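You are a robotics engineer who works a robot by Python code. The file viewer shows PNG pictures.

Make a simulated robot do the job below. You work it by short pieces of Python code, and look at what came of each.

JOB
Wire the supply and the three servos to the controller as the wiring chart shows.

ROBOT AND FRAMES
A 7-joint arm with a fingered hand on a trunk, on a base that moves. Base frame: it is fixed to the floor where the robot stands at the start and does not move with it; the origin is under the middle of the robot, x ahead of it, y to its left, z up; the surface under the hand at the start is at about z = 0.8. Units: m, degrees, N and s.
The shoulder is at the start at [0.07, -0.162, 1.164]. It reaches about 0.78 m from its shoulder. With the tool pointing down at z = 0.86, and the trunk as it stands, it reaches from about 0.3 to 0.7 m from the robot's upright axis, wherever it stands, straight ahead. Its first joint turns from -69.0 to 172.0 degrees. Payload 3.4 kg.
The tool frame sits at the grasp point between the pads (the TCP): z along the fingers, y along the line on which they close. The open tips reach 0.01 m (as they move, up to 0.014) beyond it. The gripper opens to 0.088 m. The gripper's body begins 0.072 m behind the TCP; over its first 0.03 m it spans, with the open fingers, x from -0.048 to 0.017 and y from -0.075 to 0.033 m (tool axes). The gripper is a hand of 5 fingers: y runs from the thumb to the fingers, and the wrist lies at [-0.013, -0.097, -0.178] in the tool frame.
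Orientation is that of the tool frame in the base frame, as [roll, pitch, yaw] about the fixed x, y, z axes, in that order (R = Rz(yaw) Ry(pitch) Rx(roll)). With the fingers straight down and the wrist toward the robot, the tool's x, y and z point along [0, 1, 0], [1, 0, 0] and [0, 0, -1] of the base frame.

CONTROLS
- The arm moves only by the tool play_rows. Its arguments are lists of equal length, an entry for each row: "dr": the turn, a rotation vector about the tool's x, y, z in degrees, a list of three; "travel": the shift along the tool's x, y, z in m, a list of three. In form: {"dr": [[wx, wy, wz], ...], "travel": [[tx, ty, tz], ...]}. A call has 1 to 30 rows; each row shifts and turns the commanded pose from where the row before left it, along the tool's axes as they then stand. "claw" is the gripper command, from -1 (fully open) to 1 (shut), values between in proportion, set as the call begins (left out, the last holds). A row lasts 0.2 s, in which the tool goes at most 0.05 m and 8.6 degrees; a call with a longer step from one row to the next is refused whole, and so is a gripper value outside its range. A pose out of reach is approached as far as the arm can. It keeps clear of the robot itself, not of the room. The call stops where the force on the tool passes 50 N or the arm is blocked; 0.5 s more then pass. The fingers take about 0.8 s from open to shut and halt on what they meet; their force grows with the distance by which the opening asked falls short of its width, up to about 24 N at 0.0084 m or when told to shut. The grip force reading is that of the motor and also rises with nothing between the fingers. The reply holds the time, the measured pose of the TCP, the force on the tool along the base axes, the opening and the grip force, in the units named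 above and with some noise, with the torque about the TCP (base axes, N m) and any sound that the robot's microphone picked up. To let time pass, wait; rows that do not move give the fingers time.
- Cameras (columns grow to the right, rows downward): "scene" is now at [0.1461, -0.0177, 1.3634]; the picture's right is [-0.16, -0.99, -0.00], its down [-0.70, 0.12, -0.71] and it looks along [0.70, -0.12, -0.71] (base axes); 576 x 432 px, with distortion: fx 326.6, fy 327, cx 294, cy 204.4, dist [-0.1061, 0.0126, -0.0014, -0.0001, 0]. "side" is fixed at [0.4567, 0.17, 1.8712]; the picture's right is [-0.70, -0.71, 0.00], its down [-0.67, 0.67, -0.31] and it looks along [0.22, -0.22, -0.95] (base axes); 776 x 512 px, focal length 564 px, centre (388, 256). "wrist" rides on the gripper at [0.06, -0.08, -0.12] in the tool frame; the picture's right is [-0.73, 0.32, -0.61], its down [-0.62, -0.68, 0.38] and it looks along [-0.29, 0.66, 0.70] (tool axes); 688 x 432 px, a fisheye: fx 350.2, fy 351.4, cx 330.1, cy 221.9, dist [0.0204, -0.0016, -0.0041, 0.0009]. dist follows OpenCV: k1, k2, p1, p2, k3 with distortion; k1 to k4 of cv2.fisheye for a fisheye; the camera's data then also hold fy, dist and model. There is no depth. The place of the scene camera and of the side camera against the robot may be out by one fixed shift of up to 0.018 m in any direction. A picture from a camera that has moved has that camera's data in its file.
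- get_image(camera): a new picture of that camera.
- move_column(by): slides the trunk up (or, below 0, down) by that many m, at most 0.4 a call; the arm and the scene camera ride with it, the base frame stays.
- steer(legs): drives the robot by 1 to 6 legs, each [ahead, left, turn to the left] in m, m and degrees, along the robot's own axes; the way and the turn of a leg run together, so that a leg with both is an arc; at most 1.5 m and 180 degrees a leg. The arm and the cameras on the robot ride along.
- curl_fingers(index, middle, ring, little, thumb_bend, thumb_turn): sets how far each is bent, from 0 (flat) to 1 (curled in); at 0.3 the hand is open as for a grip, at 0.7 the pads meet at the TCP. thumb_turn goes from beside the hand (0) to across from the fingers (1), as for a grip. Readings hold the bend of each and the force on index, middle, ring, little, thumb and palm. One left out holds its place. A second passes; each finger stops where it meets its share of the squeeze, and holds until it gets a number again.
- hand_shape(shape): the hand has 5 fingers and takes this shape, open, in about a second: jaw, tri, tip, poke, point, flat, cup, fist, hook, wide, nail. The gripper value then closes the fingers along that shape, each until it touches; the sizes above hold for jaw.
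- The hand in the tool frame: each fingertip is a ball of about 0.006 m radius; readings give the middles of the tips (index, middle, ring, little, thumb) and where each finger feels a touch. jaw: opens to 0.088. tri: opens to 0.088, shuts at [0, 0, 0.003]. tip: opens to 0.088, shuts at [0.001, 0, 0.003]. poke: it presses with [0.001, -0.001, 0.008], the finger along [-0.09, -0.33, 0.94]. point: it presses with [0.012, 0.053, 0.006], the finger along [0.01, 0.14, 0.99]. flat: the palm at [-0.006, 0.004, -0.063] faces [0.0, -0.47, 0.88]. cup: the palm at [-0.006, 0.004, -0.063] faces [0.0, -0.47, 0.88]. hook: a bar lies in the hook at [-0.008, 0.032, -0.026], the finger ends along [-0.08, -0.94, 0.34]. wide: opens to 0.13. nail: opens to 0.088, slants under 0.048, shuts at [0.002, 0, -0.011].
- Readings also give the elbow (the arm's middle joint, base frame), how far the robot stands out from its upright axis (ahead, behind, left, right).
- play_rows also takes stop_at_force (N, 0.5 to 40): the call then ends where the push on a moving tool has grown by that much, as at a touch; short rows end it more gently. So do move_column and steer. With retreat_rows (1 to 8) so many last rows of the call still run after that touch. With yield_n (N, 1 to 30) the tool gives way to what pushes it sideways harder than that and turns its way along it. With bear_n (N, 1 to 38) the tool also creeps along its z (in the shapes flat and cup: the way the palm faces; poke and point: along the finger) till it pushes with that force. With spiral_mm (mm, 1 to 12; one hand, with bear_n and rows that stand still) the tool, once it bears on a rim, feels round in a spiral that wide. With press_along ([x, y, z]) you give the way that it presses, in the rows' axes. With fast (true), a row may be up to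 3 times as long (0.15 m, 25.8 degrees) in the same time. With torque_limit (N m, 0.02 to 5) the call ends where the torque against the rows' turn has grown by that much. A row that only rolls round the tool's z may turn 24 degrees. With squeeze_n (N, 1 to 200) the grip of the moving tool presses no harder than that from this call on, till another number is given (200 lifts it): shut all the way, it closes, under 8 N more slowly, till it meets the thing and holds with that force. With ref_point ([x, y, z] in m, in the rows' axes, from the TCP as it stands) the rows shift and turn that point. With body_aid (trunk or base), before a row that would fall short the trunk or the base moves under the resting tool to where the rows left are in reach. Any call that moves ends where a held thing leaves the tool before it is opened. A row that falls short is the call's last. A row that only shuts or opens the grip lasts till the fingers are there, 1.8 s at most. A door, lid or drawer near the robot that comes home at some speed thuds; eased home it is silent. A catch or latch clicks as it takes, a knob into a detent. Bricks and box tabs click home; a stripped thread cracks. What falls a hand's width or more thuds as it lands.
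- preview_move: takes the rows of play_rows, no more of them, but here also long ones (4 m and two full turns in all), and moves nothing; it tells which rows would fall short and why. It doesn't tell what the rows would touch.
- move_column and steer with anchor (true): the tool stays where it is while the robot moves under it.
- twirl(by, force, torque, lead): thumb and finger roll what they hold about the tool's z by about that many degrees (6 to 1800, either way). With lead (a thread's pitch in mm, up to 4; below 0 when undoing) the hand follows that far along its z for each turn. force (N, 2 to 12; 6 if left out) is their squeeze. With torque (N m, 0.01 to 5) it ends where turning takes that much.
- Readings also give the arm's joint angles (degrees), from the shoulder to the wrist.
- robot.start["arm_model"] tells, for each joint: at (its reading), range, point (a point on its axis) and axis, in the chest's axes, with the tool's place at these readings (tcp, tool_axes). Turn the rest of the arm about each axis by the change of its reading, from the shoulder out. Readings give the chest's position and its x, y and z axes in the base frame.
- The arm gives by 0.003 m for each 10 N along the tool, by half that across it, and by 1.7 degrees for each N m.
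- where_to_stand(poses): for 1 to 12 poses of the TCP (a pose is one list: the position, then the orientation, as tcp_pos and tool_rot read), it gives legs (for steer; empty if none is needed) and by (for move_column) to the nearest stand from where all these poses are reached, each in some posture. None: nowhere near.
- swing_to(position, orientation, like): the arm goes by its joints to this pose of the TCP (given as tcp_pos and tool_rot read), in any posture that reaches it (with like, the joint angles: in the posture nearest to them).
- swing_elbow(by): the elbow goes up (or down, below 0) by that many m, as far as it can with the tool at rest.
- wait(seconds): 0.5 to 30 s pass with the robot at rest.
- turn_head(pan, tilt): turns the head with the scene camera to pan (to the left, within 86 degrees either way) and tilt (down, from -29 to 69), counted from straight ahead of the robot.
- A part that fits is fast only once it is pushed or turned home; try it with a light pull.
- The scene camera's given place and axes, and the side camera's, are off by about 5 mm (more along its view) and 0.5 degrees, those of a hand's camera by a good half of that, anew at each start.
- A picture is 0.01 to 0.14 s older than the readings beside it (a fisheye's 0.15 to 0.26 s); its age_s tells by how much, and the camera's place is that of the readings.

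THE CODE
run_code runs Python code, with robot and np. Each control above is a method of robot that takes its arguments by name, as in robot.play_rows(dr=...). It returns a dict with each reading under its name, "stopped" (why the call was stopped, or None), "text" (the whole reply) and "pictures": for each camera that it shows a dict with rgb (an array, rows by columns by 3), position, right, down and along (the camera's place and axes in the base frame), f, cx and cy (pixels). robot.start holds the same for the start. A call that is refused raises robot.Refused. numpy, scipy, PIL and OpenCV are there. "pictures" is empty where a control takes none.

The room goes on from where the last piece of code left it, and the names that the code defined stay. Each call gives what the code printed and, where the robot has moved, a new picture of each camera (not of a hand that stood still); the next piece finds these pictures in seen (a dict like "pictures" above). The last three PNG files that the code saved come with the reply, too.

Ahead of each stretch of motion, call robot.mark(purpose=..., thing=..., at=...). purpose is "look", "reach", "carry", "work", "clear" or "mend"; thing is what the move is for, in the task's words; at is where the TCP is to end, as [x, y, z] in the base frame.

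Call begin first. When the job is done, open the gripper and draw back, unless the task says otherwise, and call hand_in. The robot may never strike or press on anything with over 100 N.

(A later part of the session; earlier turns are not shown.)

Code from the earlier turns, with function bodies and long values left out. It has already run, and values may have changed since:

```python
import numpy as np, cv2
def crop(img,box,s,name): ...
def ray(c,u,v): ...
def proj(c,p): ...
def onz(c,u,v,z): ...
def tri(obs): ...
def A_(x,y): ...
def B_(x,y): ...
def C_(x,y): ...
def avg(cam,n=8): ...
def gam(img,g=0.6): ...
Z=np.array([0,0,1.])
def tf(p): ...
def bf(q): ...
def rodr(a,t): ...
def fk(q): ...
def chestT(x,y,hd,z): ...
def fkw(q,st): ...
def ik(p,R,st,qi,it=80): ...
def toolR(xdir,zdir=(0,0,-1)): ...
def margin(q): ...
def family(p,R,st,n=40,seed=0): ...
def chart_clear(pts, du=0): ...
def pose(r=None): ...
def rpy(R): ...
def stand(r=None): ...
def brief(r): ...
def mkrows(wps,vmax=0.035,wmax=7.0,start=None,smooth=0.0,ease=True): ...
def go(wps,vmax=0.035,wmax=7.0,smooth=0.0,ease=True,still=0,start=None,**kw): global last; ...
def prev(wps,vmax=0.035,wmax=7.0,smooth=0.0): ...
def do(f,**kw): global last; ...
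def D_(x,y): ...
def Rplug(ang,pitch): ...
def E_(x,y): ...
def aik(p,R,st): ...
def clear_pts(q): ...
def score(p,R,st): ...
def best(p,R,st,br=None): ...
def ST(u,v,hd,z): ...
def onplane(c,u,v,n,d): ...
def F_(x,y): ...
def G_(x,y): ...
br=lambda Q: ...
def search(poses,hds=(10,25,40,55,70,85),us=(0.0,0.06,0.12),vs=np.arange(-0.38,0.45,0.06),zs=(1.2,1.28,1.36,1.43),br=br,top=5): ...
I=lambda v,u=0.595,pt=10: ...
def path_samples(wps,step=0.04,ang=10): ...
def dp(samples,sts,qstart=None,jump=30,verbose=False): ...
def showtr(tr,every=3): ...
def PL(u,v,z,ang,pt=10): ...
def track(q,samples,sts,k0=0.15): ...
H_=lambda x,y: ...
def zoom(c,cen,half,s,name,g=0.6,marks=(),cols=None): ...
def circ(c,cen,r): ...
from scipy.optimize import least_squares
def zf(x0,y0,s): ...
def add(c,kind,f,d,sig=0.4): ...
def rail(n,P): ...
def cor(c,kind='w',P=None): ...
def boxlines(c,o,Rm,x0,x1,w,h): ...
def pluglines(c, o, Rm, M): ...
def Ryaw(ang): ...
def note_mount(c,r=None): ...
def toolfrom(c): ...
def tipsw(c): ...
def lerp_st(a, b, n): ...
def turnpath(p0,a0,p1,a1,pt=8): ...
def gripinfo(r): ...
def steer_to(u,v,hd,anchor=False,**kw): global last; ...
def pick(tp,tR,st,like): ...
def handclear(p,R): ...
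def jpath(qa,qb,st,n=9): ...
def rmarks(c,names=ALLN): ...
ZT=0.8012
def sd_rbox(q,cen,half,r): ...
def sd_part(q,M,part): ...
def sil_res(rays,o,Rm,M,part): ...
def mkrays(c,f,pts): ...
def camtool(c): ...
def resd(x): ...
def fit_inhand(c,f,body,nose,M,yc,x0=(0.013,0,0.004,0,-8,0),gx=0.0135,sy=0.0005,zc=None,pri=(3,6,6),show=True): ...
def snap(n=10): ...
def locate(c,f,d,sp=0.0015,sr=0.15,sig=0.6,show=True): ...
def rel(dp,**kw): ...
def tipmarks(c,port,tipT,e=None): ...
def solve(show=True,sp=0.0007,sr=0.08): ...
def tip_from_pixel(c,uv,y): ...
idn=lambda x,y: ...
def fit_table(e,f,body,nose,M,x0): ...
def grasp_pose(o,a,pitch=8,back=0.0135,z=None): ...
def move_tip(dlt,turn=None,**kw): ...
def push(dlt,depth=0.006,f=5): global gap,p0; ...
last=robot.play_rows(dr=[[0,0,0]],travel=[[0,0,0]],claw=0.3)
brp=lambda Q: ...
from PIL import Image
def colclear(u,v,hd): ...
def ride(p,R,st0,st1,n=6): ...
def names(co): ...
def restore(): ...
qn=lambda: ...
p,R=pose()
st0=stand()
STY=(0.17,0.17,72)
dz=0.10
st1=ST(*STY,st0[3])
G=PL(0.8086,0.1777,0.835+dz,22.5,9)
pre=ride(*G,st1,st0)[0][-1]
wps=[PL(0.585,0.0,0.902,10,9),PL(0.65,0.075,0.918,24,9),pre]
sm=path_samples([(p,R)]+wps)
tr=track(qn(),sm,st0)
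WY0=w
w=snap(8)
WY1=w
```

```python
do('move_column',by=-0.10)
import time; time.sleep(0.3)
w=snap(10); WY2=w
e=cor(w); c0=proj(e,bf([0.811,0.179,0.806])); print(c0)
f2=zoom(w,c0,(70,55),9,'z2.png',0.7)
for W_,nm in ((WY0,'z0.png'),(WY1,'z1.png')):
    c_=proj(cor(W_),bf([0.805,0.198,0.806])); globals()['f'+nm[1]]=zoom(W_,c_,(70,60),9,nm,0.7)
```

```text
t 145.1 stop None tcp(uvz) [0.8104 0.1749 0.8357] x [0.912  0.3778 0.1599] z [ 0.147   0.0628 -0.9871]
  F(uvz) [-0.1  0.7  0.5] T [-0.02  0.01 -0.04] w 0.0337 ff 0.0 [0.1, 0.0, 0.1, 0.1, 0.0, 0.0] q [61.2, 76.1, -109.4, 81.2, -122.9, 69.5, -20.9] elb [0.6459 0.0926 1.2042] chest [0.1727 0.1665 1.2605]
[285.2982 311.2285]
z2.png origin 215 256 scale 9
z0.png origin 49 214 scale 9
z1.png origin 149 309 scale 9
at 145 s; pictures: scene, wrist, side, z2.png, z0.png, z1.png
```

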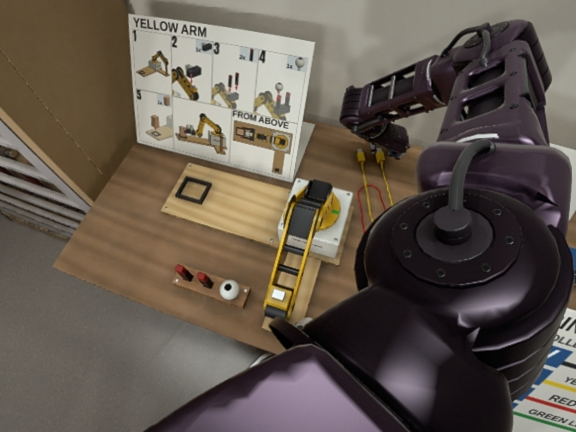

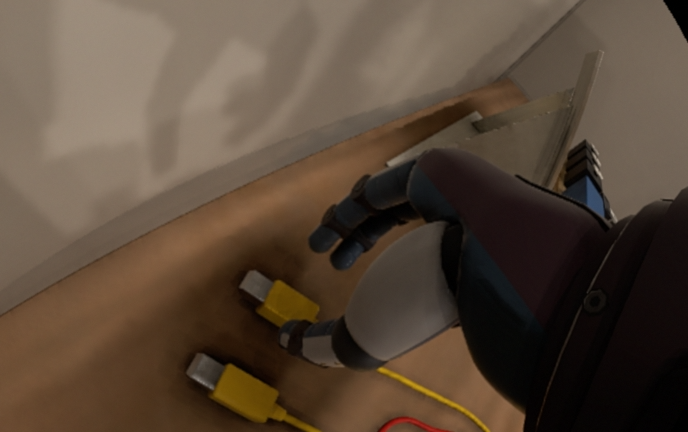

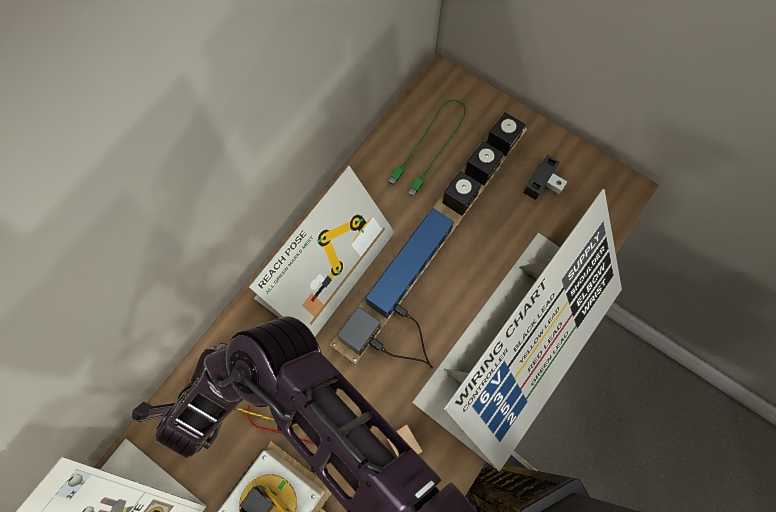

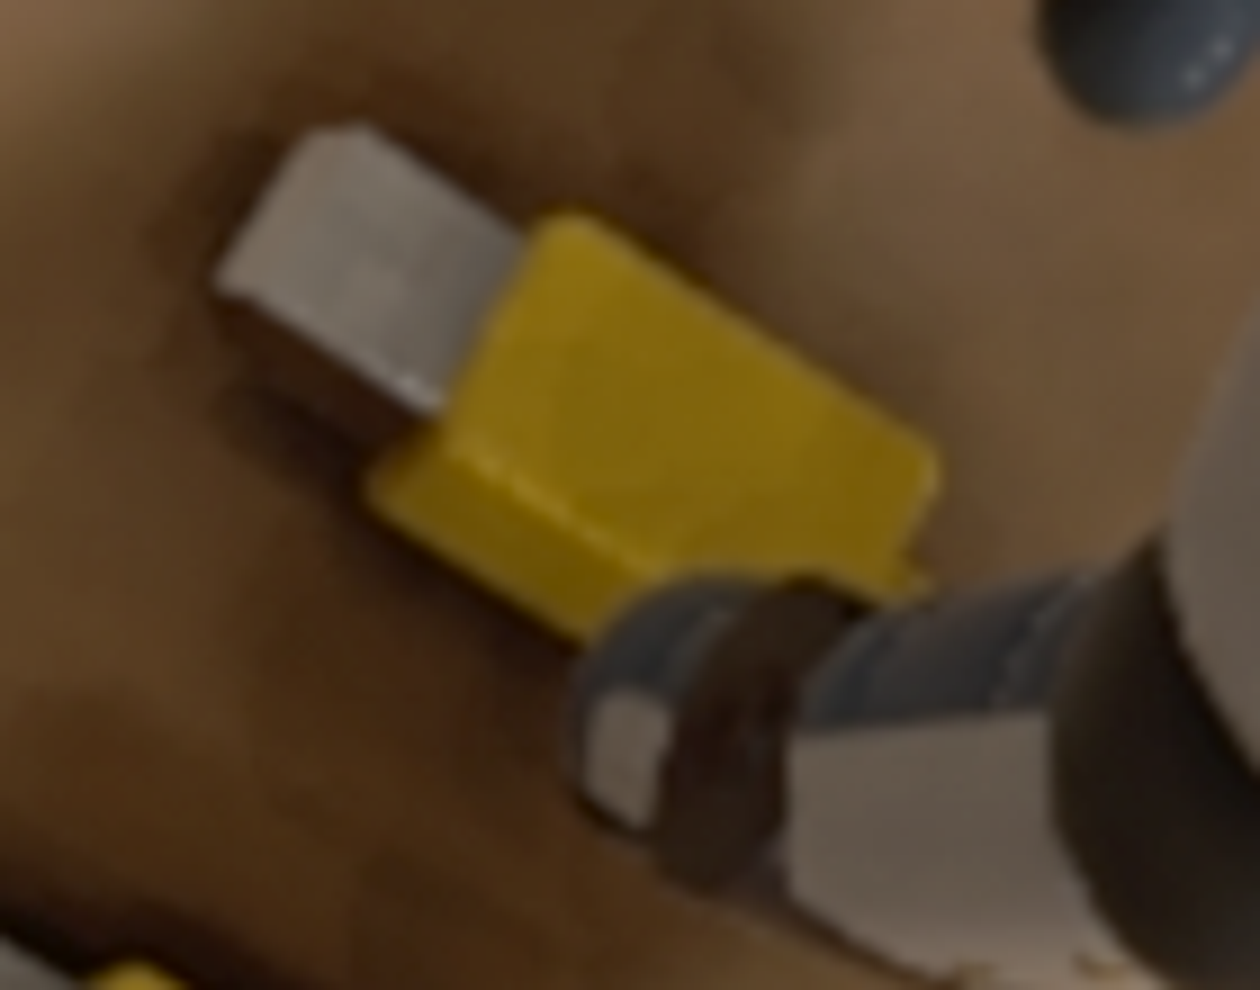

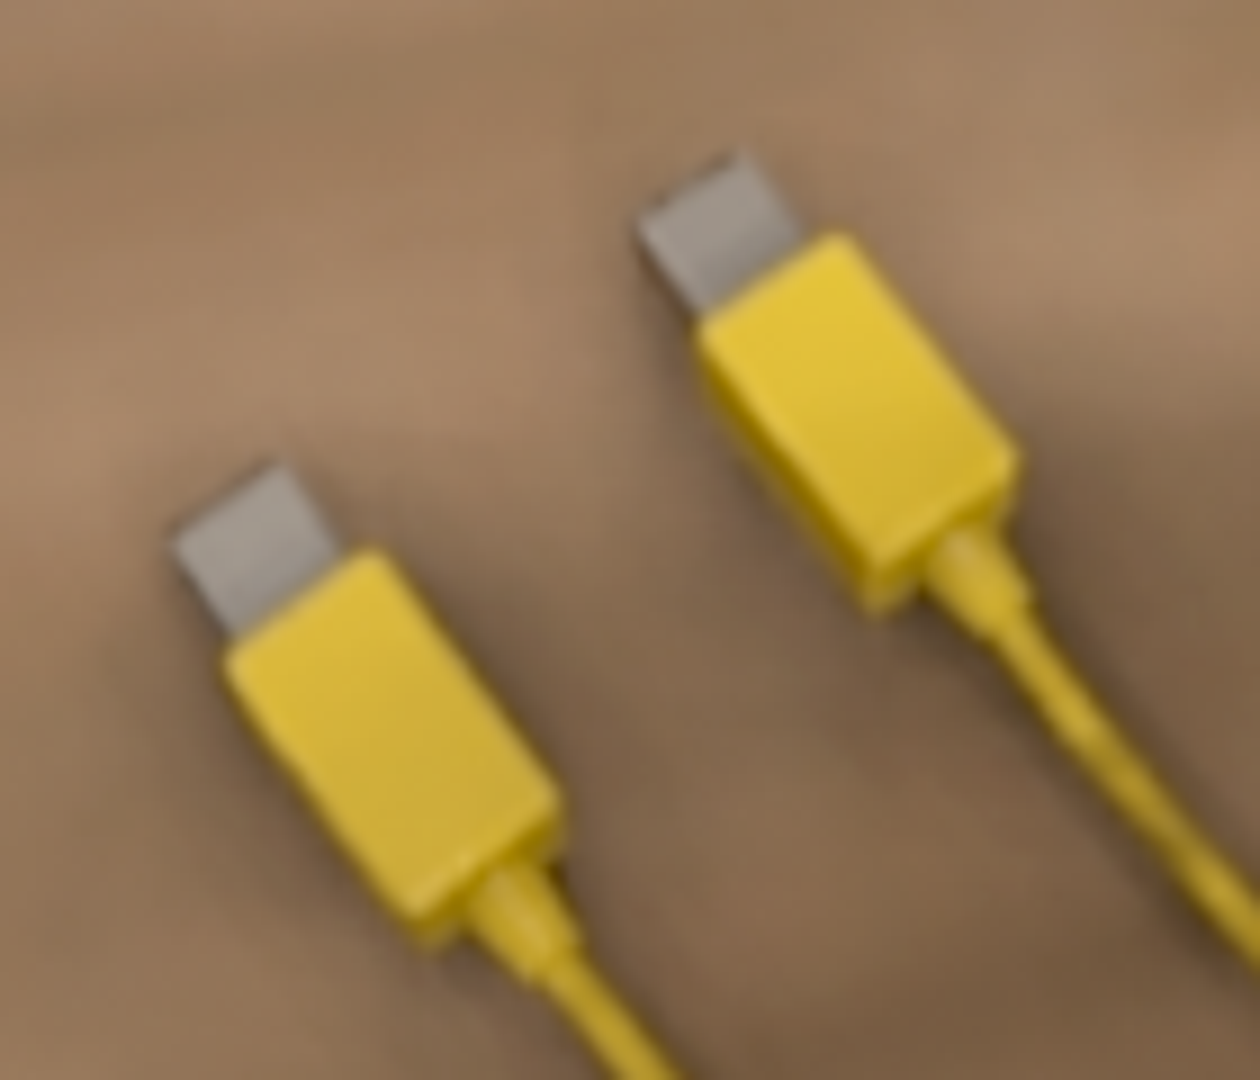

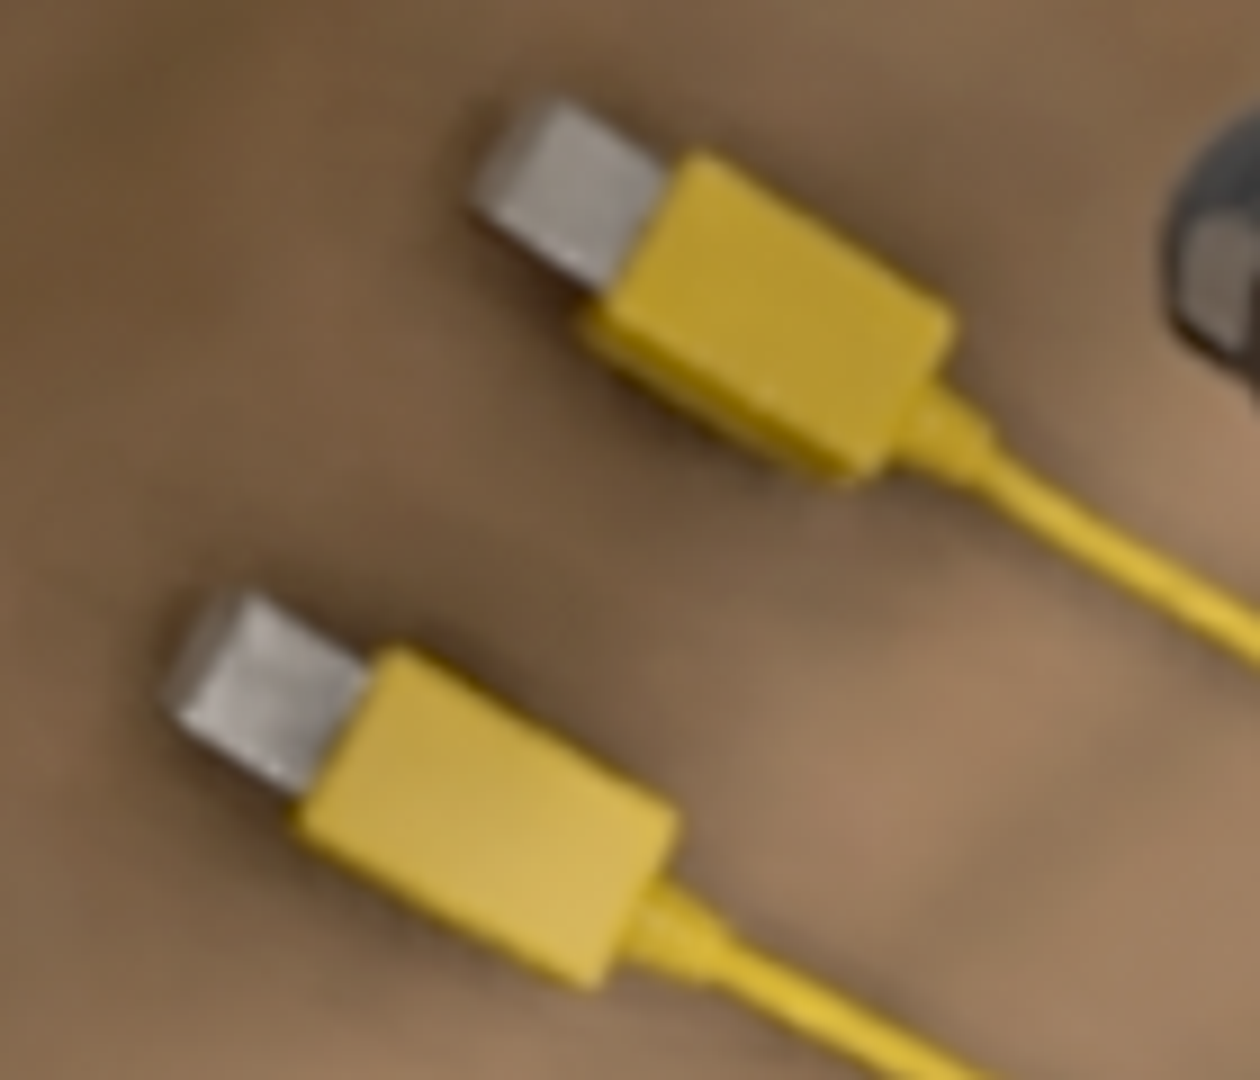

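```python
f3=zoom(WY2,(238,388),(65,44),10,'z3.png',0.55)
```

```text
z3.png origin 173 344 scale 10
at 145 s; pictures: z3.png
```

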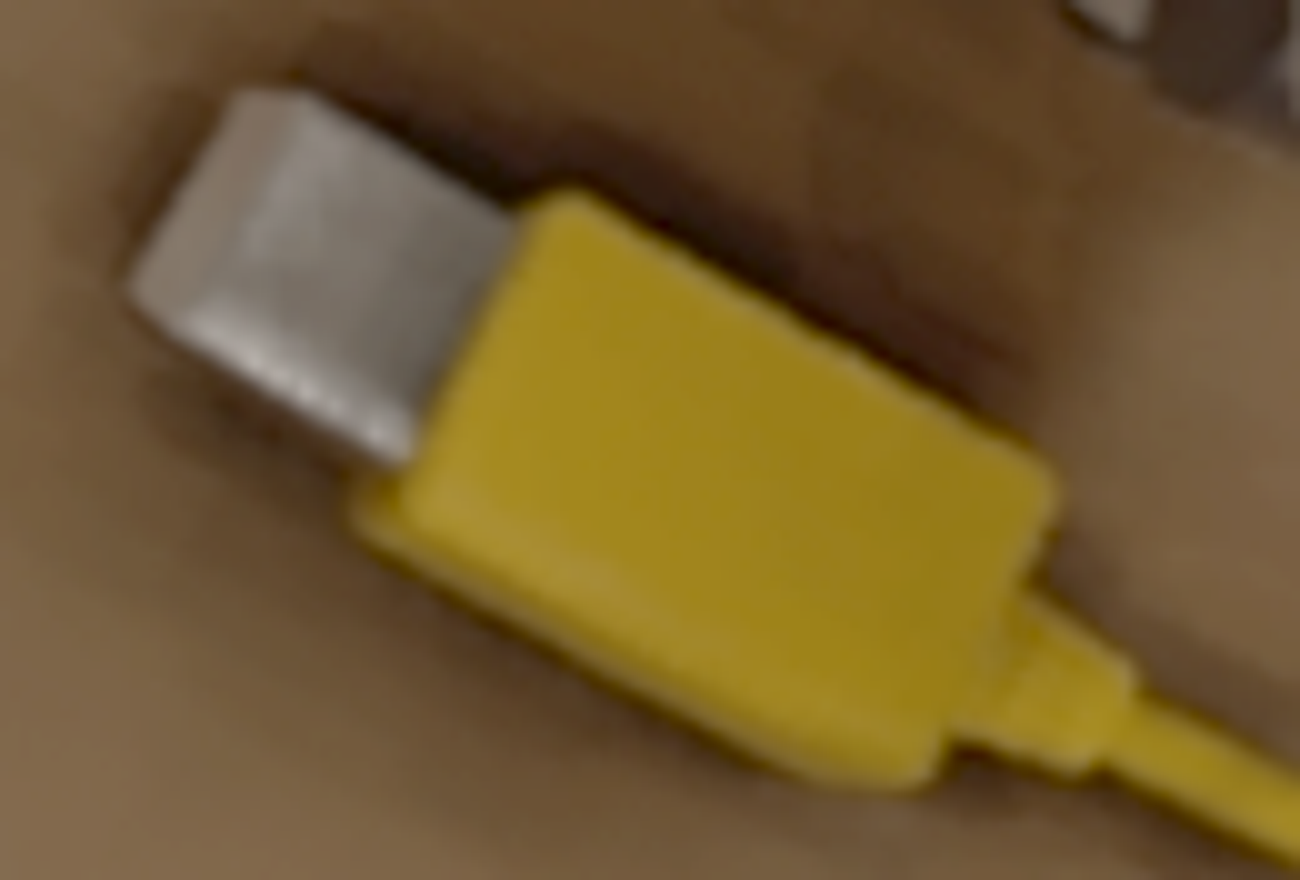

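```python
restore()
OB=[(WY2,f2,0,[(620,232),(750,320),(900,422),(575,208),(938,480),(915,535),(400,522),(480,578),(570,635),(365,490)],[(400,148),(500,215),(290,160),(240,240),(215,282)]),
(WY2,f3,1,[(620,210),(800,325),(1000,442),(572,187),(1058,495),(1035,555),(948,750),(400,570),(600,690),(760,775),(350,515),(900,790)],[(350,115),(480,192),(210,130),(160,225),(127,288),(238,90),(200,355),(340,445)]),
(WY0,f0,0,[(870,260),(930,340),(1000,430),(815,242),(705,318),(715,400),(780,500),(845,590),(905,600),(1010,510)],[(670,198),(720,165),(765,180),(795,225)]),
(WY0,f0,1,[(400,575),(470,675),(540,775),(355,553),(235,642),(245,710),(320,820),(385,915),(455,935),(560,845)],[(200,515),(260,472),(305,490),(335,538),(190,585),(215,620)]),
(WY1,f1,0,[(740,168),(830,228),(930,295),(945,355),(885,465),(610,362),(720,432),(810,480)],[(590,110),(655,158),(515,115),(480,170)]),
(WY1,f1,1,[(430,657),(540,722),(660,795),(672,855),(612,965),(330,850),(450,920),(560,985)],[(280,603),(355,652),(205,615),(170,680),(200,740),(270,785)])]
RY=[(mkrays(cor(c),f,b),mkrays(cor(c),f,n),k,[id(WY2),id(WY0),id(WY1)].index(id(c))) for c,f,k,b,n in OB]
def mkM(x): return dict(L=x[0]/1e3,w=x[1]/1e3,h=x[2]/1e3,r=x[3]/1e3,nl=x[4]/1e3,nw=x[5]/1e3,nh=x[6]/1e3,rl=0.01)
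def resY(x):
    M=mkM(x); out=[]
    for B,N,k,vw in RY:
        y=x[7+3*k:10+3*k]; o=bf([y[0]/1e3,y[1]/1e3,ZT+M['h']/2]); Rm=Ryaw(y[2])
        o=o+x[13+3*vw:16+3*vw]/1e3
        sg=0.0002 if vw==0 else 0.0003
        out+=list(sil_res(B,o,Rm,M,'b')/sg)+list(sil_res(N,o,Rm,M,'n')/sg)
    out+=list(x[13:16]/[0.01,0.01,0.8])+list(x[16:22]/1.5)+[(x[3]-2)/0.7]
    return np.array(out)
x0=np.r_[28,19,11,2,12,12.5,4.5, 823,184,22.4, 807,228,23, np.zeros(9)+1e-3]
sol=least_squares(resY,x0,jac='3-point',loss='soft_l1',f_scale=2); sd=np.sqrt(np.diag(np.linalg.pinv(sol.jac.T@sol.jac)))
print(sol.x.round(2)); print(sd.round(2)); print(np.sqrt(np.mean(sol.fun**2)))
USB=mkM(sol.x); oy1=bf([sol.x[7]/1e3,sol.x[8]/1e3,ZT+USB['h']/2+sol.x[15]/1e3]); ay1=sol.x[9]
oy2=bf([sol.x[10]/1e3,sol.x[11]/1e3,ZT+USB['h']/2+sol.x[15]/1e3]); ay2=sol.x[12]
e=cor(WY2); _=zoom(WY2,(255,345),(85,85),6,'z.png',0.55,marks=pluglines(e,oy1,Ryaw(ay1),USB)+pluglines(e,oy2,Ryaw(ay2),USB))
```

```text
[ 26.5   16.28  15.43   2.58  12.06  12.14   4.84 824.33 183.21  19.74
 807.69 227.58  20.11   0.     0.    -0.04  -2.64  -1.66  -0.62   1.1
  -0.11   0.46]
[0.32 0.22 0.58 0.33 0.25 0.25 0.73 0.24 0.31 0.39 0.23 0.18 0.28 0.01
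 0.01 0.57 0.42 0.25 0.98 0.13 0.22 0.98]
1.0688744690900513
z.png origin 170 260 scale 6
at 145 s; pictures: z.png
```

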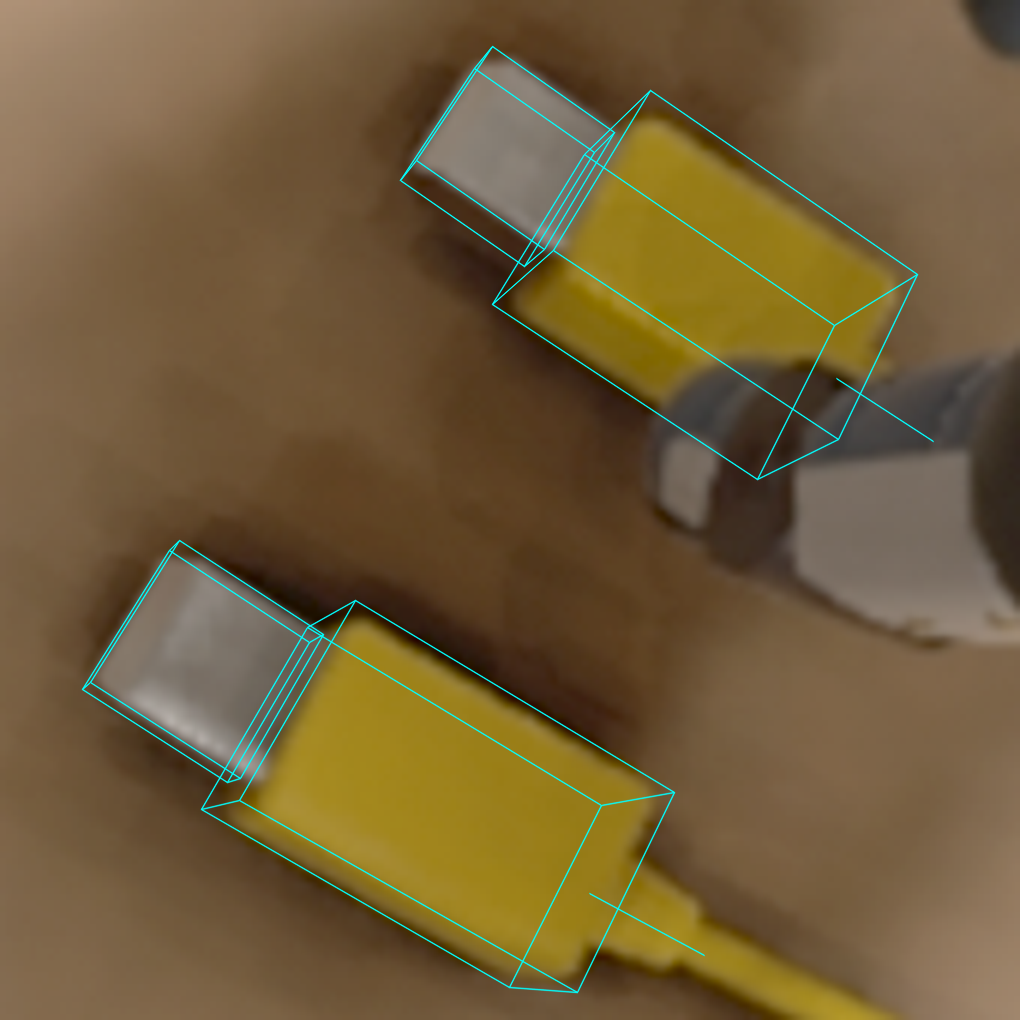

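```python
USB.update(h=0.0148,nh=0.0046)
g,Rg=grasp_pose(oy1,ay1,8,0.0145,0.8083); print(tf(g), tf(pose()[0]))
robot.mark(purpose='reach',thing='yellow lead, first plug',at=[float(x) for x in g])
go([(g+Z*0.014,Rg),(g,Rg)],vmax=0.005,ease=False,stop_at_force=2.5,still=2)
gripinfo(last)
w=snap(8); e=cor(w)
_=zoom(w,(310,275),(70,60),8,'z.png',0.55,marks=pluglines(e,oy1,Ryaw(ay1),USB))
```

```text
[0.8106 0.1772 0.8113] [0.8104 0.1749 0.8357]
t 146.7 stop None tcp(uvz) [0.8097 0.1761 0.8116] x [0.9327 0.3321 0.1409] z [ 0.131   0.0522 -0.99  ]
  F(uvz) [0.4 0.3 1.4] T [-0.01  0.01 -0.01] w 0.0337 ff 0.1 [0.0, 1.1, 0.1, 0.1, 0.0, 0.0] q [58.1, 71.2, -109.3, 73.7, -118.7, 67.1, -21.2] elb [0.6446 0.1148 1.1872] chest [0.1726 0.1666 1.2606]
  > mean force: [0.13, 0.22, 0.81]
  > touch: [-, [-0.0113, 0.0221, 0.0097], -, -, -]
  > joints allow a turn about the tool's z of: [60.0, -50.0]
146.7 idx [ 7.  23.1  4.2] mid [-7.6 23.5  3.1] th [  0.4 -23.7   2.8] yaw -1.6 [0.0, 1.1, 0.1, 0.1, 0.0, 0.0] [0.54, 0.54, 0.95, 0.96, 0.55, 1.0]
z.png origin 240 215 scale 8
at 147 s; pictures: scene, wrist, side, z.png
```

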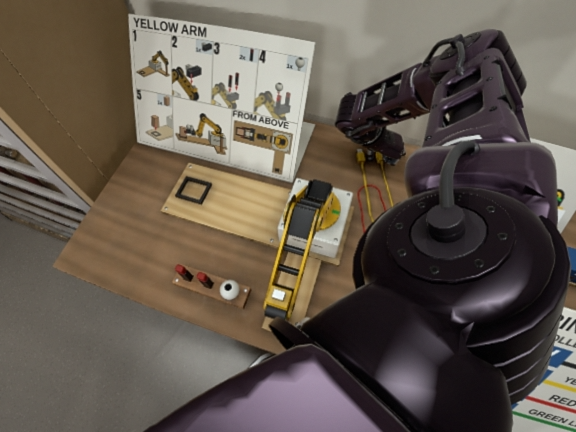

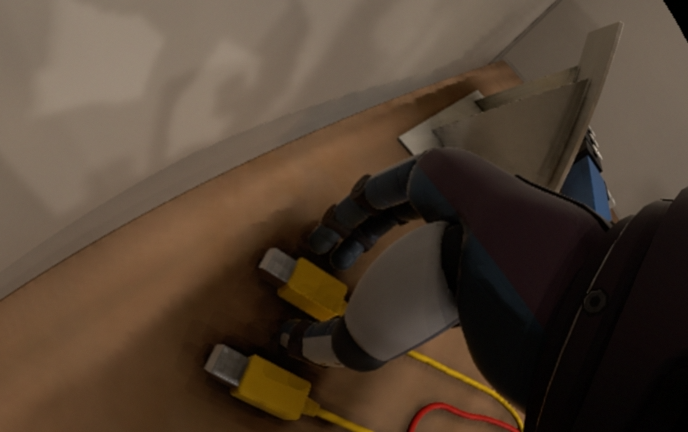

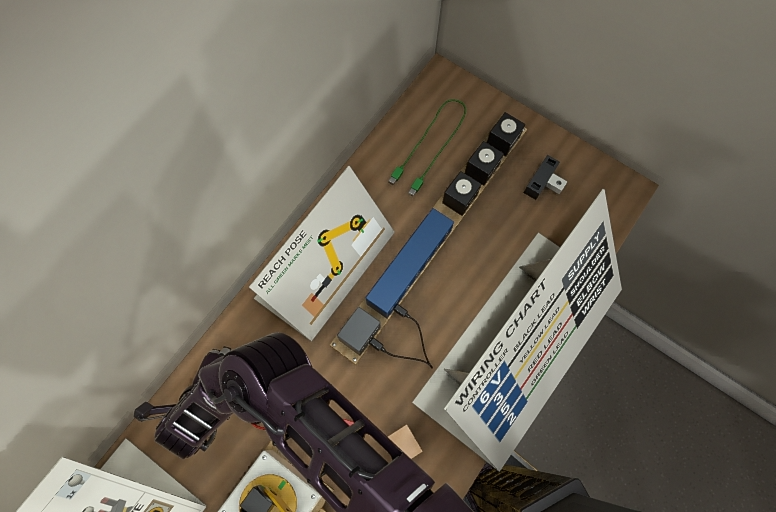

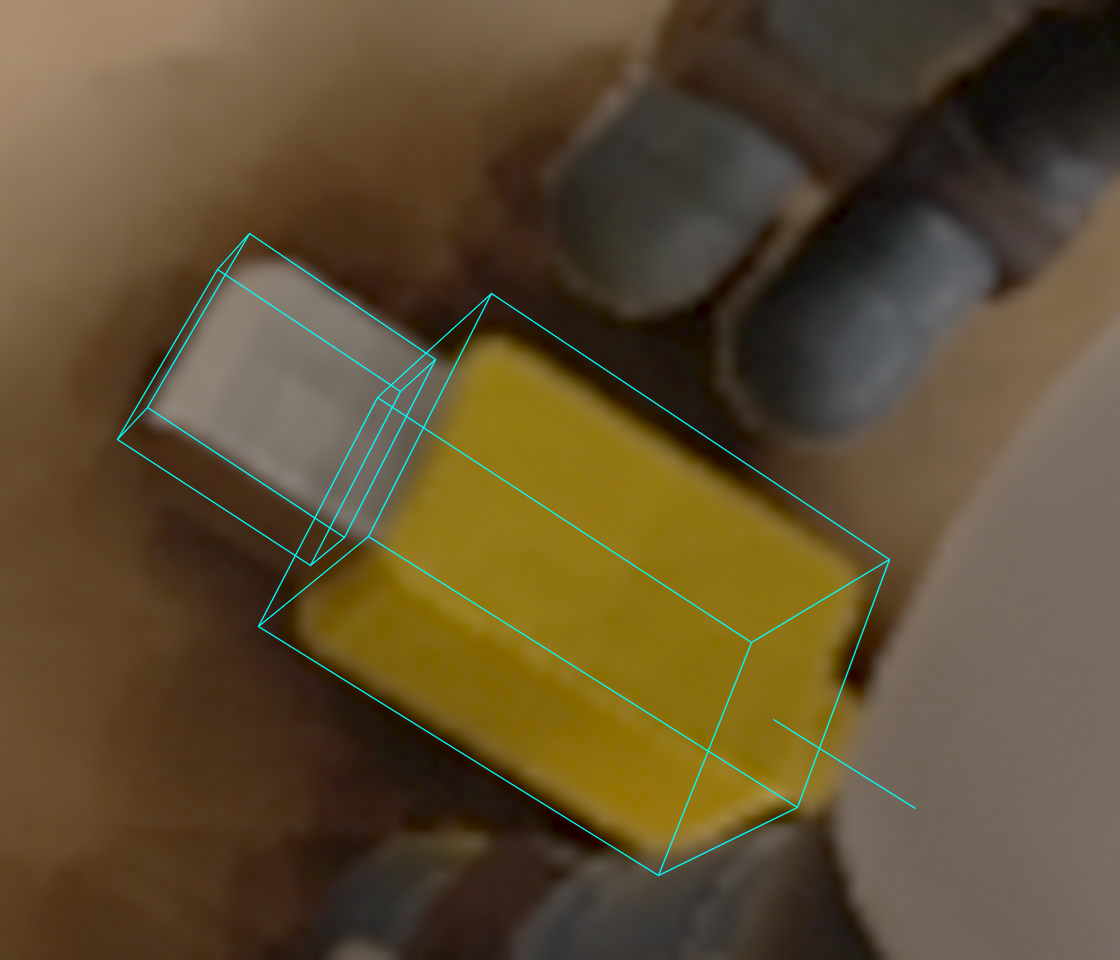

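```python
WY3=w; fY3=_
last=robot.play_rows(dr=[[0,0,0]]*5,travel=[[0,0,-0.0003]]+[[0,0,0]]*4,claw=1,squeeze_n=9); brief(last); gripinfo(last)
w=snap(8); e=cor(w); WY4=w
fY4=zoom(w,(310,275),(70,60),8,'z.png',0.55,marks=pluglines(e,oy1,Ryaw(ay1),USB))
```

```text
t 149.1 stop None tcp(uvz) [0.8097 0.176  0.8113] x [0.9327 0.3321 0.1409] z [ 0.131   0.0522 -0.99  ]
  F(uvz) [ 0.5  0.6 -0.5] T [-0.02  0.01  0.02] w 0.0102 ff 8.5 [5.7, 4.1, 0.0, 0.0, 9.9, 0.0] q [58.1, 71.2, -109.3, 73.7, -118.7, 67.0, -21.2] elb [0.6446 0.1148 1.1872] chest [0.1728 0.1667 1.2605]
  > mean force: [0.16, 0.13, 0.46]
  > touch: [[0.0081, 0.0056, 0.0037], [-0.0083, 0.0066, 0.0029], -, -, [0.0005, -0.0096, 0.0028]]
  > joints allow a turn about the tool's z of: [60.0, -50.0]
149.1 idx [7.5 8.8 4.5] mid [-6.4 11.2  3.6] th [ -0.2 -14.    3.2] yaw -9.8 [5.7, 4.1, 0.0, 0.0, 9.9, 0.0] [0.66, 0.66, 1.0, 1.0, 0.64, 1.0]
z.png origin 240 215 scale 8
at 149 s; pictures: scene, wrist, side, z.png
```

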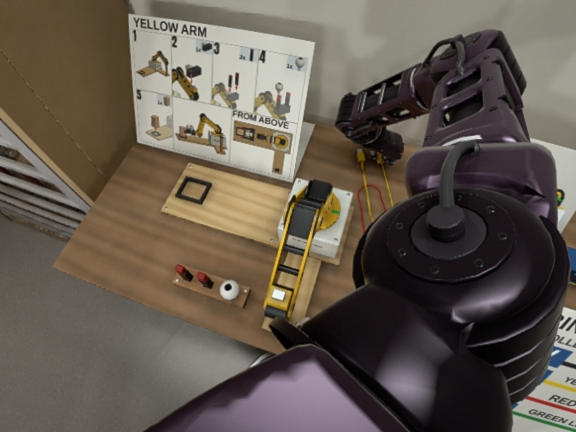

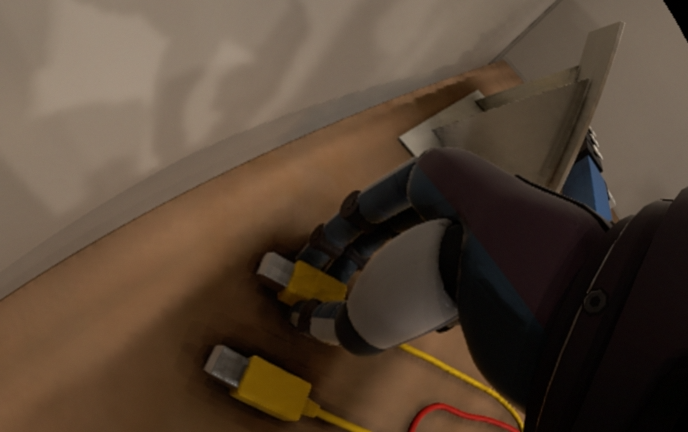

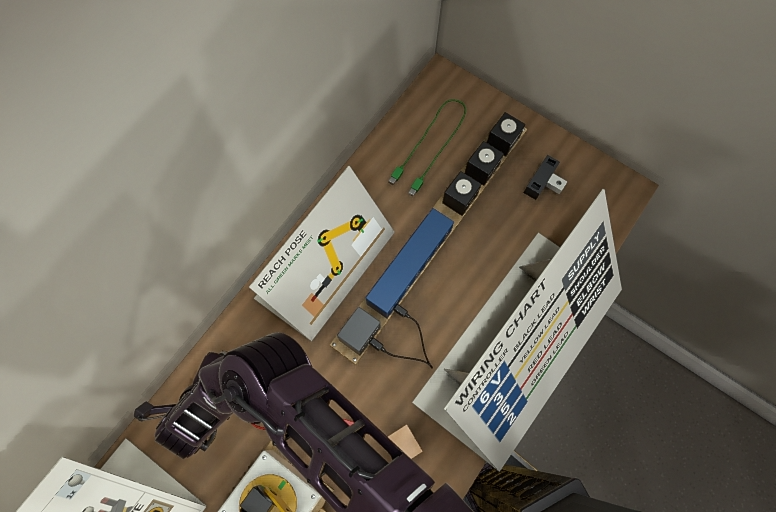

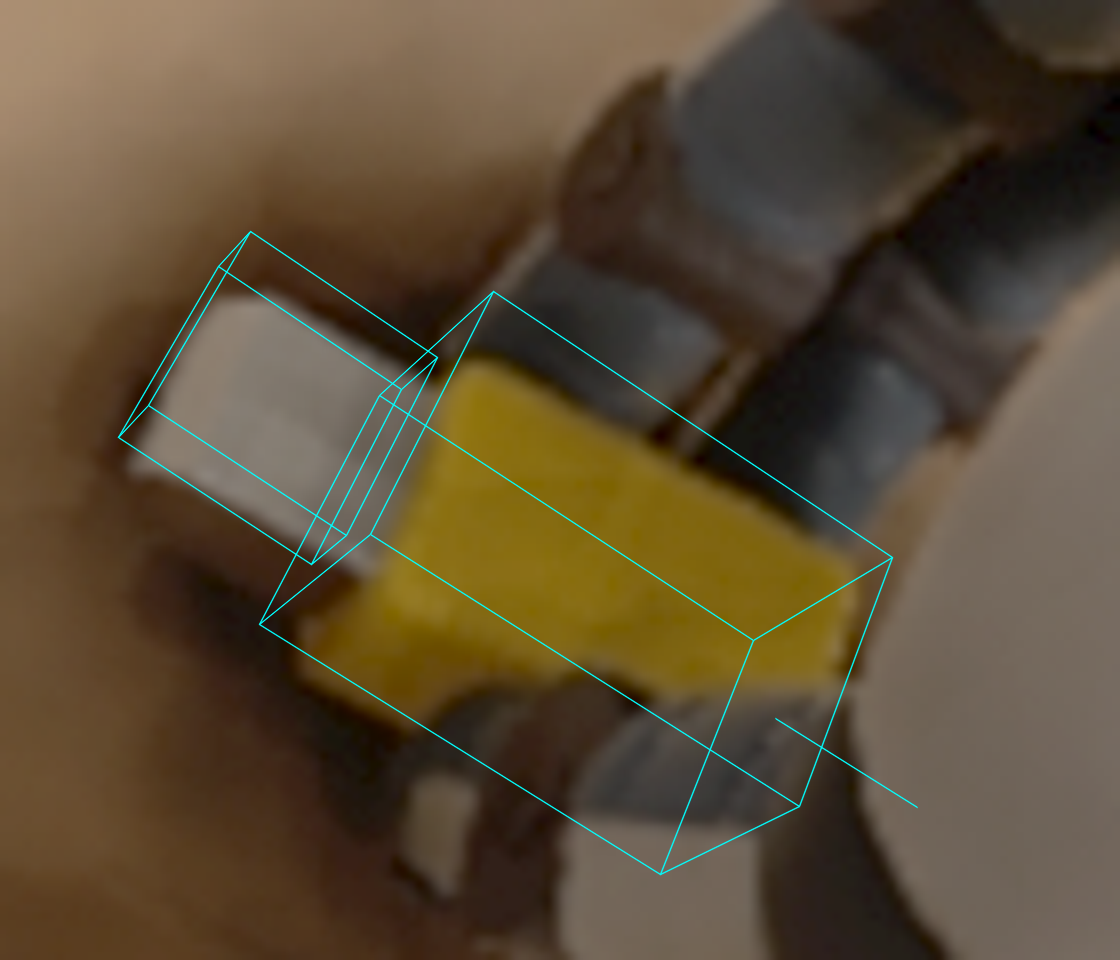

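```python
robot.mark(purpose='carry',thing='yellow lead, first plug to controller port 3',at=[float(x) for x in bf([0.60,-0.2184,0.836])])
do('move_column',by=0.11); gripinfo(last)
time.sleep(0.3)
w=snap(8); WY5=w
fY5=zoom(w,(310,275),(70,60),8,'z.png',0.55)
sc=avg('scene',8); _=zoom(sc,(375,195),(60,70),7,'zs.png',0.7)
```

```text
t 151.0 stop None tcp(uvz) [0.8103 0.1783 0.9209] x [0.9327 0.3321 0.1409] z [ 0.131   0.0522 -0.99  ]
  F(uvz) [ 0.2  0.8 -0.5] T [ 0.01 -0.02  0.01] w 0.0096 ff 9.0 [5.7, 3.9, 0.0, 0.1, 9.6, 0.0] q [59.1, 71.2, -110.6, 74.0, -118.5, 67.0, -20.9] elb [0.6456 0.1175 1.2954] chest [0.1723 0.1664 1.3693]
  > touch: [[0.0079, 0.0062, 0.0043], [-0.0078, 0.0073, 0.0032], -, -, [0.0004, -0.0106, 0.0028]]
151.0 idx [7.5 8.8 4.5] mid [-6.4 11.2  3.6] th [ -0.2 -14.    3.2] yaw -9.8 [5.7, 3.9, 0.0, 0.1, 9.6, 0.0] [0.66, 0.66, 1.0, 1.0, 0.64, 1.0]
z.png origin 240 215 scale 8
zs.png origin 315 125 scale 7
at 151 s; pictures: scene, wrist, side, z.png, zs.png
```

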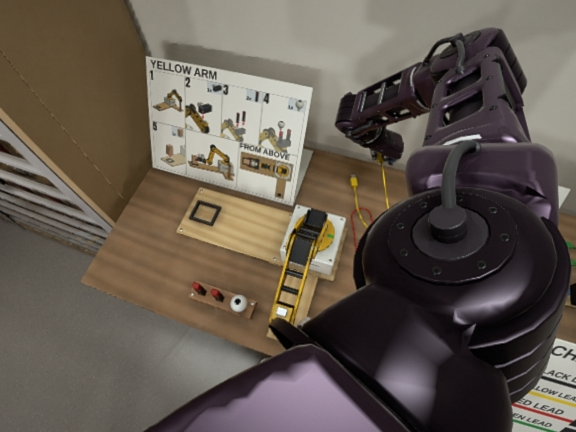

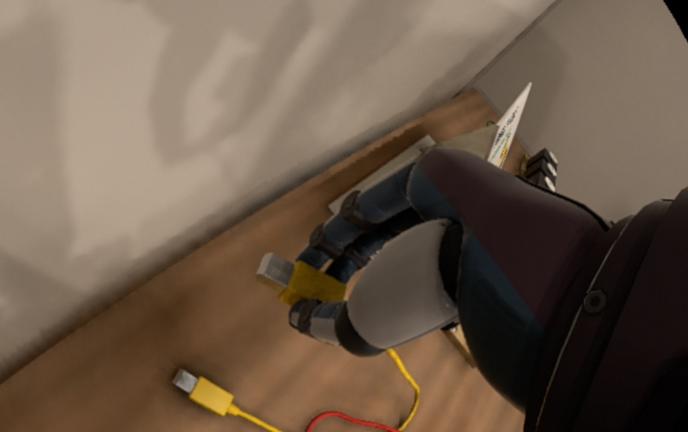

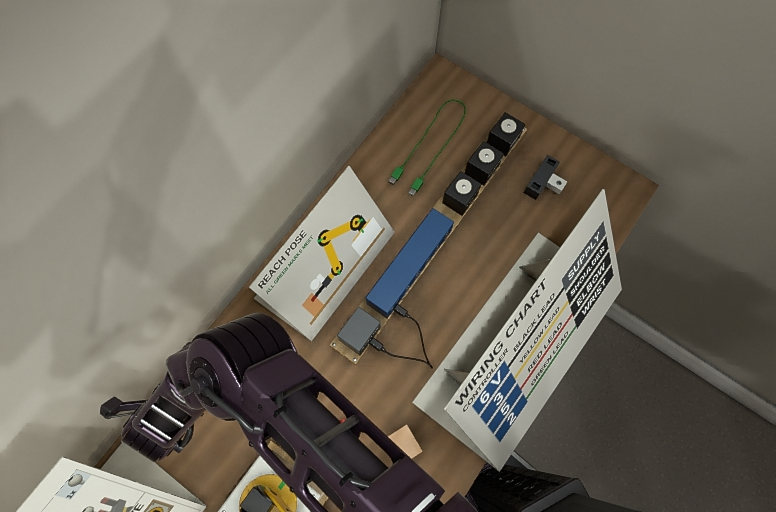

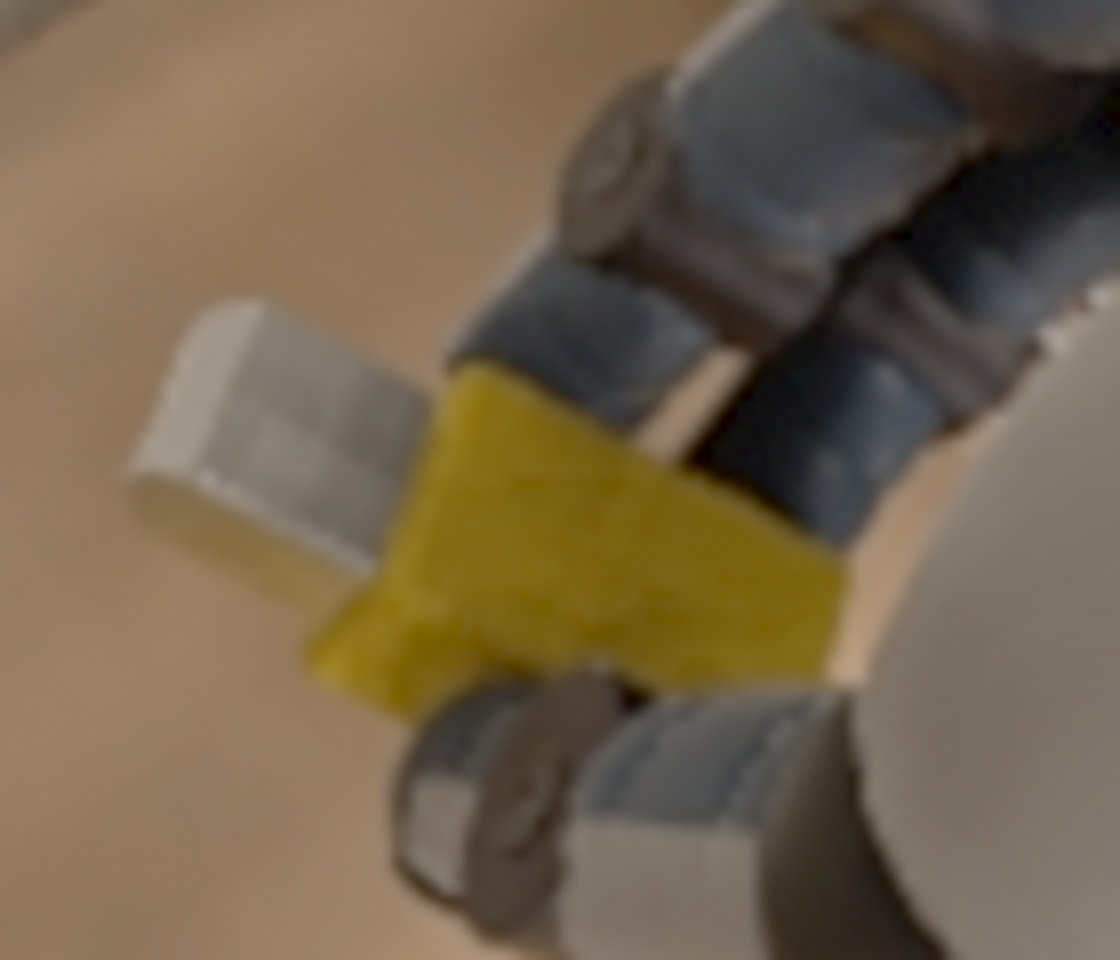

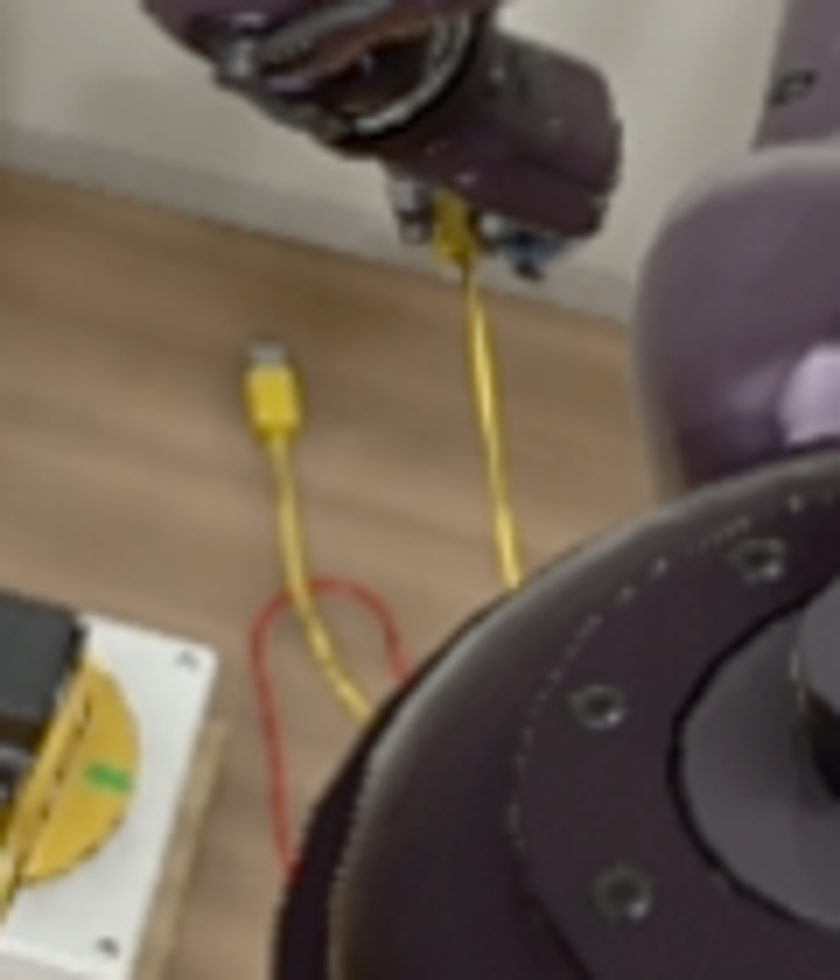

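```python
restore()
p,R=pose(); st0=stand(); STA=(0.112,-0.03,86)
st1=ST(*STA,st0[3]); out,sts,leg=ride(p,R,st0,st1)
for (pp,RR),s in zip(out,sts):
    b=tf([s[0],s[1],0]); print(tf(pp),handclear(pp,RR),'col',round(colclear(b[0],b[1],s[2]),3), round(track(qn(),[(pp,RR)],s,0)[0][1],3))
p1,R1=out[-1]
wps=[(p1,R1),PL(0.645,0.07,0.905,20,9),PL(0.57,-0.01,0.895,4,9),PL(0.555,-0.15,0.875,-4,9),PL(0.555,-0.2184,0.842,-4,9),I(-0.2184,0.6,9)]
sm=path_samples(wps); tr=track(qn(),sm,st1); showtr(tr,2); print([handclear(*s) for s in sm])
for ang in (40,60,80):
    print(ang,best(*PL(0.675,0.125,0.812,ang,8),st1,brp),handclear(*PL(0.675,0.125,0.812,ang,8)))
print(best(*I(-0.376,0.6,9),st1,brp))
```

```text
[0.8103 0.1783 0.9209] (0.036, 0.163) col 0.038 0.074
[0.7933 0.17   0.9209] (0.043, 0.148) col 0.035 0.072
[0.7768 0.161  0.9209] (0.051, 0.132) col 0.044 0.058
[0.7607 0.1512 0.9209] (0.061, 0.118) col 0.051 0.053
[0.745  0.1407 0.9209] (0.054, 0.103) col 0.057 0.058
[0.7299 0.1294 0.9209] (0.042, 0.09) col 0.061 0.07
    0 [  59.   71. -110.   73. -118.   66.  -21.] 0.07 15 [0.58 0.03 1.3 ]
    2 [  56.   74. -111.   87. -119.   70.   -3.] 0.092 11 [0.59 0.01 1.3 ]
    4 [  51.   77. -113.   97. -119.   71.   13.] 0.124 10 [ 0.59 -0.    1.3 ]
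    6 [  45.   79. -114.  105. -119.   68.   29.] 0.114 13 [ 0.59 -0.02  1.3 ]
    8 [  38.   82. -118.  106. -123.   57.   35.] 0.093 24 [ 0.59 -0.04  1.31]
    10 [  29.   82. -121.  103. -128.   46.   42.] 0.094 26 [ 0.58 -0.05  1.3 ]
    12 [  17.   75. -123.   91. -136.   32.   52.] 0.1 24 [ 0.57 -0.05  1.27]
    14 [  17.   73. -124.   80. -128.   27.   40.] 0.132 23 [ 0.57 -0.05  1.26]
[(0.042, 0.09), (0.044, 0.066), (0.052, 0.053), (0.065, 0.045), (0.093, 0.026), (0.089, 0.019), (0.086, 0.033), (0.081, 0.031), (0.076, 0.03), (0.071, 0.03), (0.066, 0.031), (0.05, 0.03), (0.033, 0.03), (0.027, 0.009), (0.021, 0.0)]
40 (np.float64(0.4947709470848313), (array([  55.,   52., -136.,   62., -113.,   47.,   -5.]), np.float64(0.075), 11, array([0.54, 0.1 , 1.24]))) (0.003, 0.042)
60 (np.float64(1.110189997897797), (array([  46.,   59., -120.,   70., -142.,   49.,   -9.]), np.float64(0.109), 22, array([0.56, 0.06, 1.23]))) (0.003, 0.041)
80 (np.float64(0.13299954170323644), (array([  56.,   57., -144.,   74., -161.,   41.,    5.]), np.float64(0.145), 3, array([0.56, 0.08, 1.25]))) (0.003, 0.057)
(np.float64(1.3031998972484298), (array([ -31.,   63.,  -87.,   53., -132.,    8.,   33.]), np.float64(0.115), 32, array([ 0.52, -0.14,  1.23])))
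at 151 s; pictures: none, as the robot has not moved
```

```python
steer_to(*STA); gripinfo(last)
wps=[PL(0.645,0.07,0.905,20,9),PL(0.575,0.0,0.897,6,9),PL(0.558,-0.06,0.89,0,9)]
r=prev(wps,smooth=0.03)
```

```text
t 152.9 stop None tcp(uvz) [0.7356 0.1305 0.9209] x [0.8296 0.5408 0.1392] z [ 0.1147  0.0789 -0.9903]
  F(uvz) [ 0.2 -0.7 -0.8] T [0.   0.01 0.  ] w 0.0078 ff 9.3 [6.0, 3.5, 0.0, 0.0, 9.5, 0.1] q [59.2, 71.3, -110.5, 74.2, -118.5, 67.1, -20.9] elb [0.5867 0.0329 1.2979] chest [ 0.1188 -0.028   1.3702]
  > touch: [[0.0085, 0.0053, 0.0041], [-0.0069, 0.0071, 0.0027], -, -, [0.0008, -0.0091, 0.0039]]
  base [ 0.1155 -0.0311] 85.6 stands out [0.418, 0.261, 0.261, 0.596]
152.9 idx [7.5 8.8 4.5] mid [-6.4 11.2  3.6] th [ -0.2 -14.    3.2] yaw -9.8 [6.0, 3.5, 0.0, 0.0, 9.5, 0.1] [0.65, 0.66, 1.0, 1.0, 0.65, 1.0]
9 every row is in reach
fingertips at the last pose, as now bent (base frame): [[0.57, 0.024, 0.887], [0.556, 0.02, 0.885], [0.53, 0.031, 0.941], [0.52, 0.029, 0.943], [0.558, 0.046, 0.887]]
at 153 s; pictures: scene, wrist, side
```

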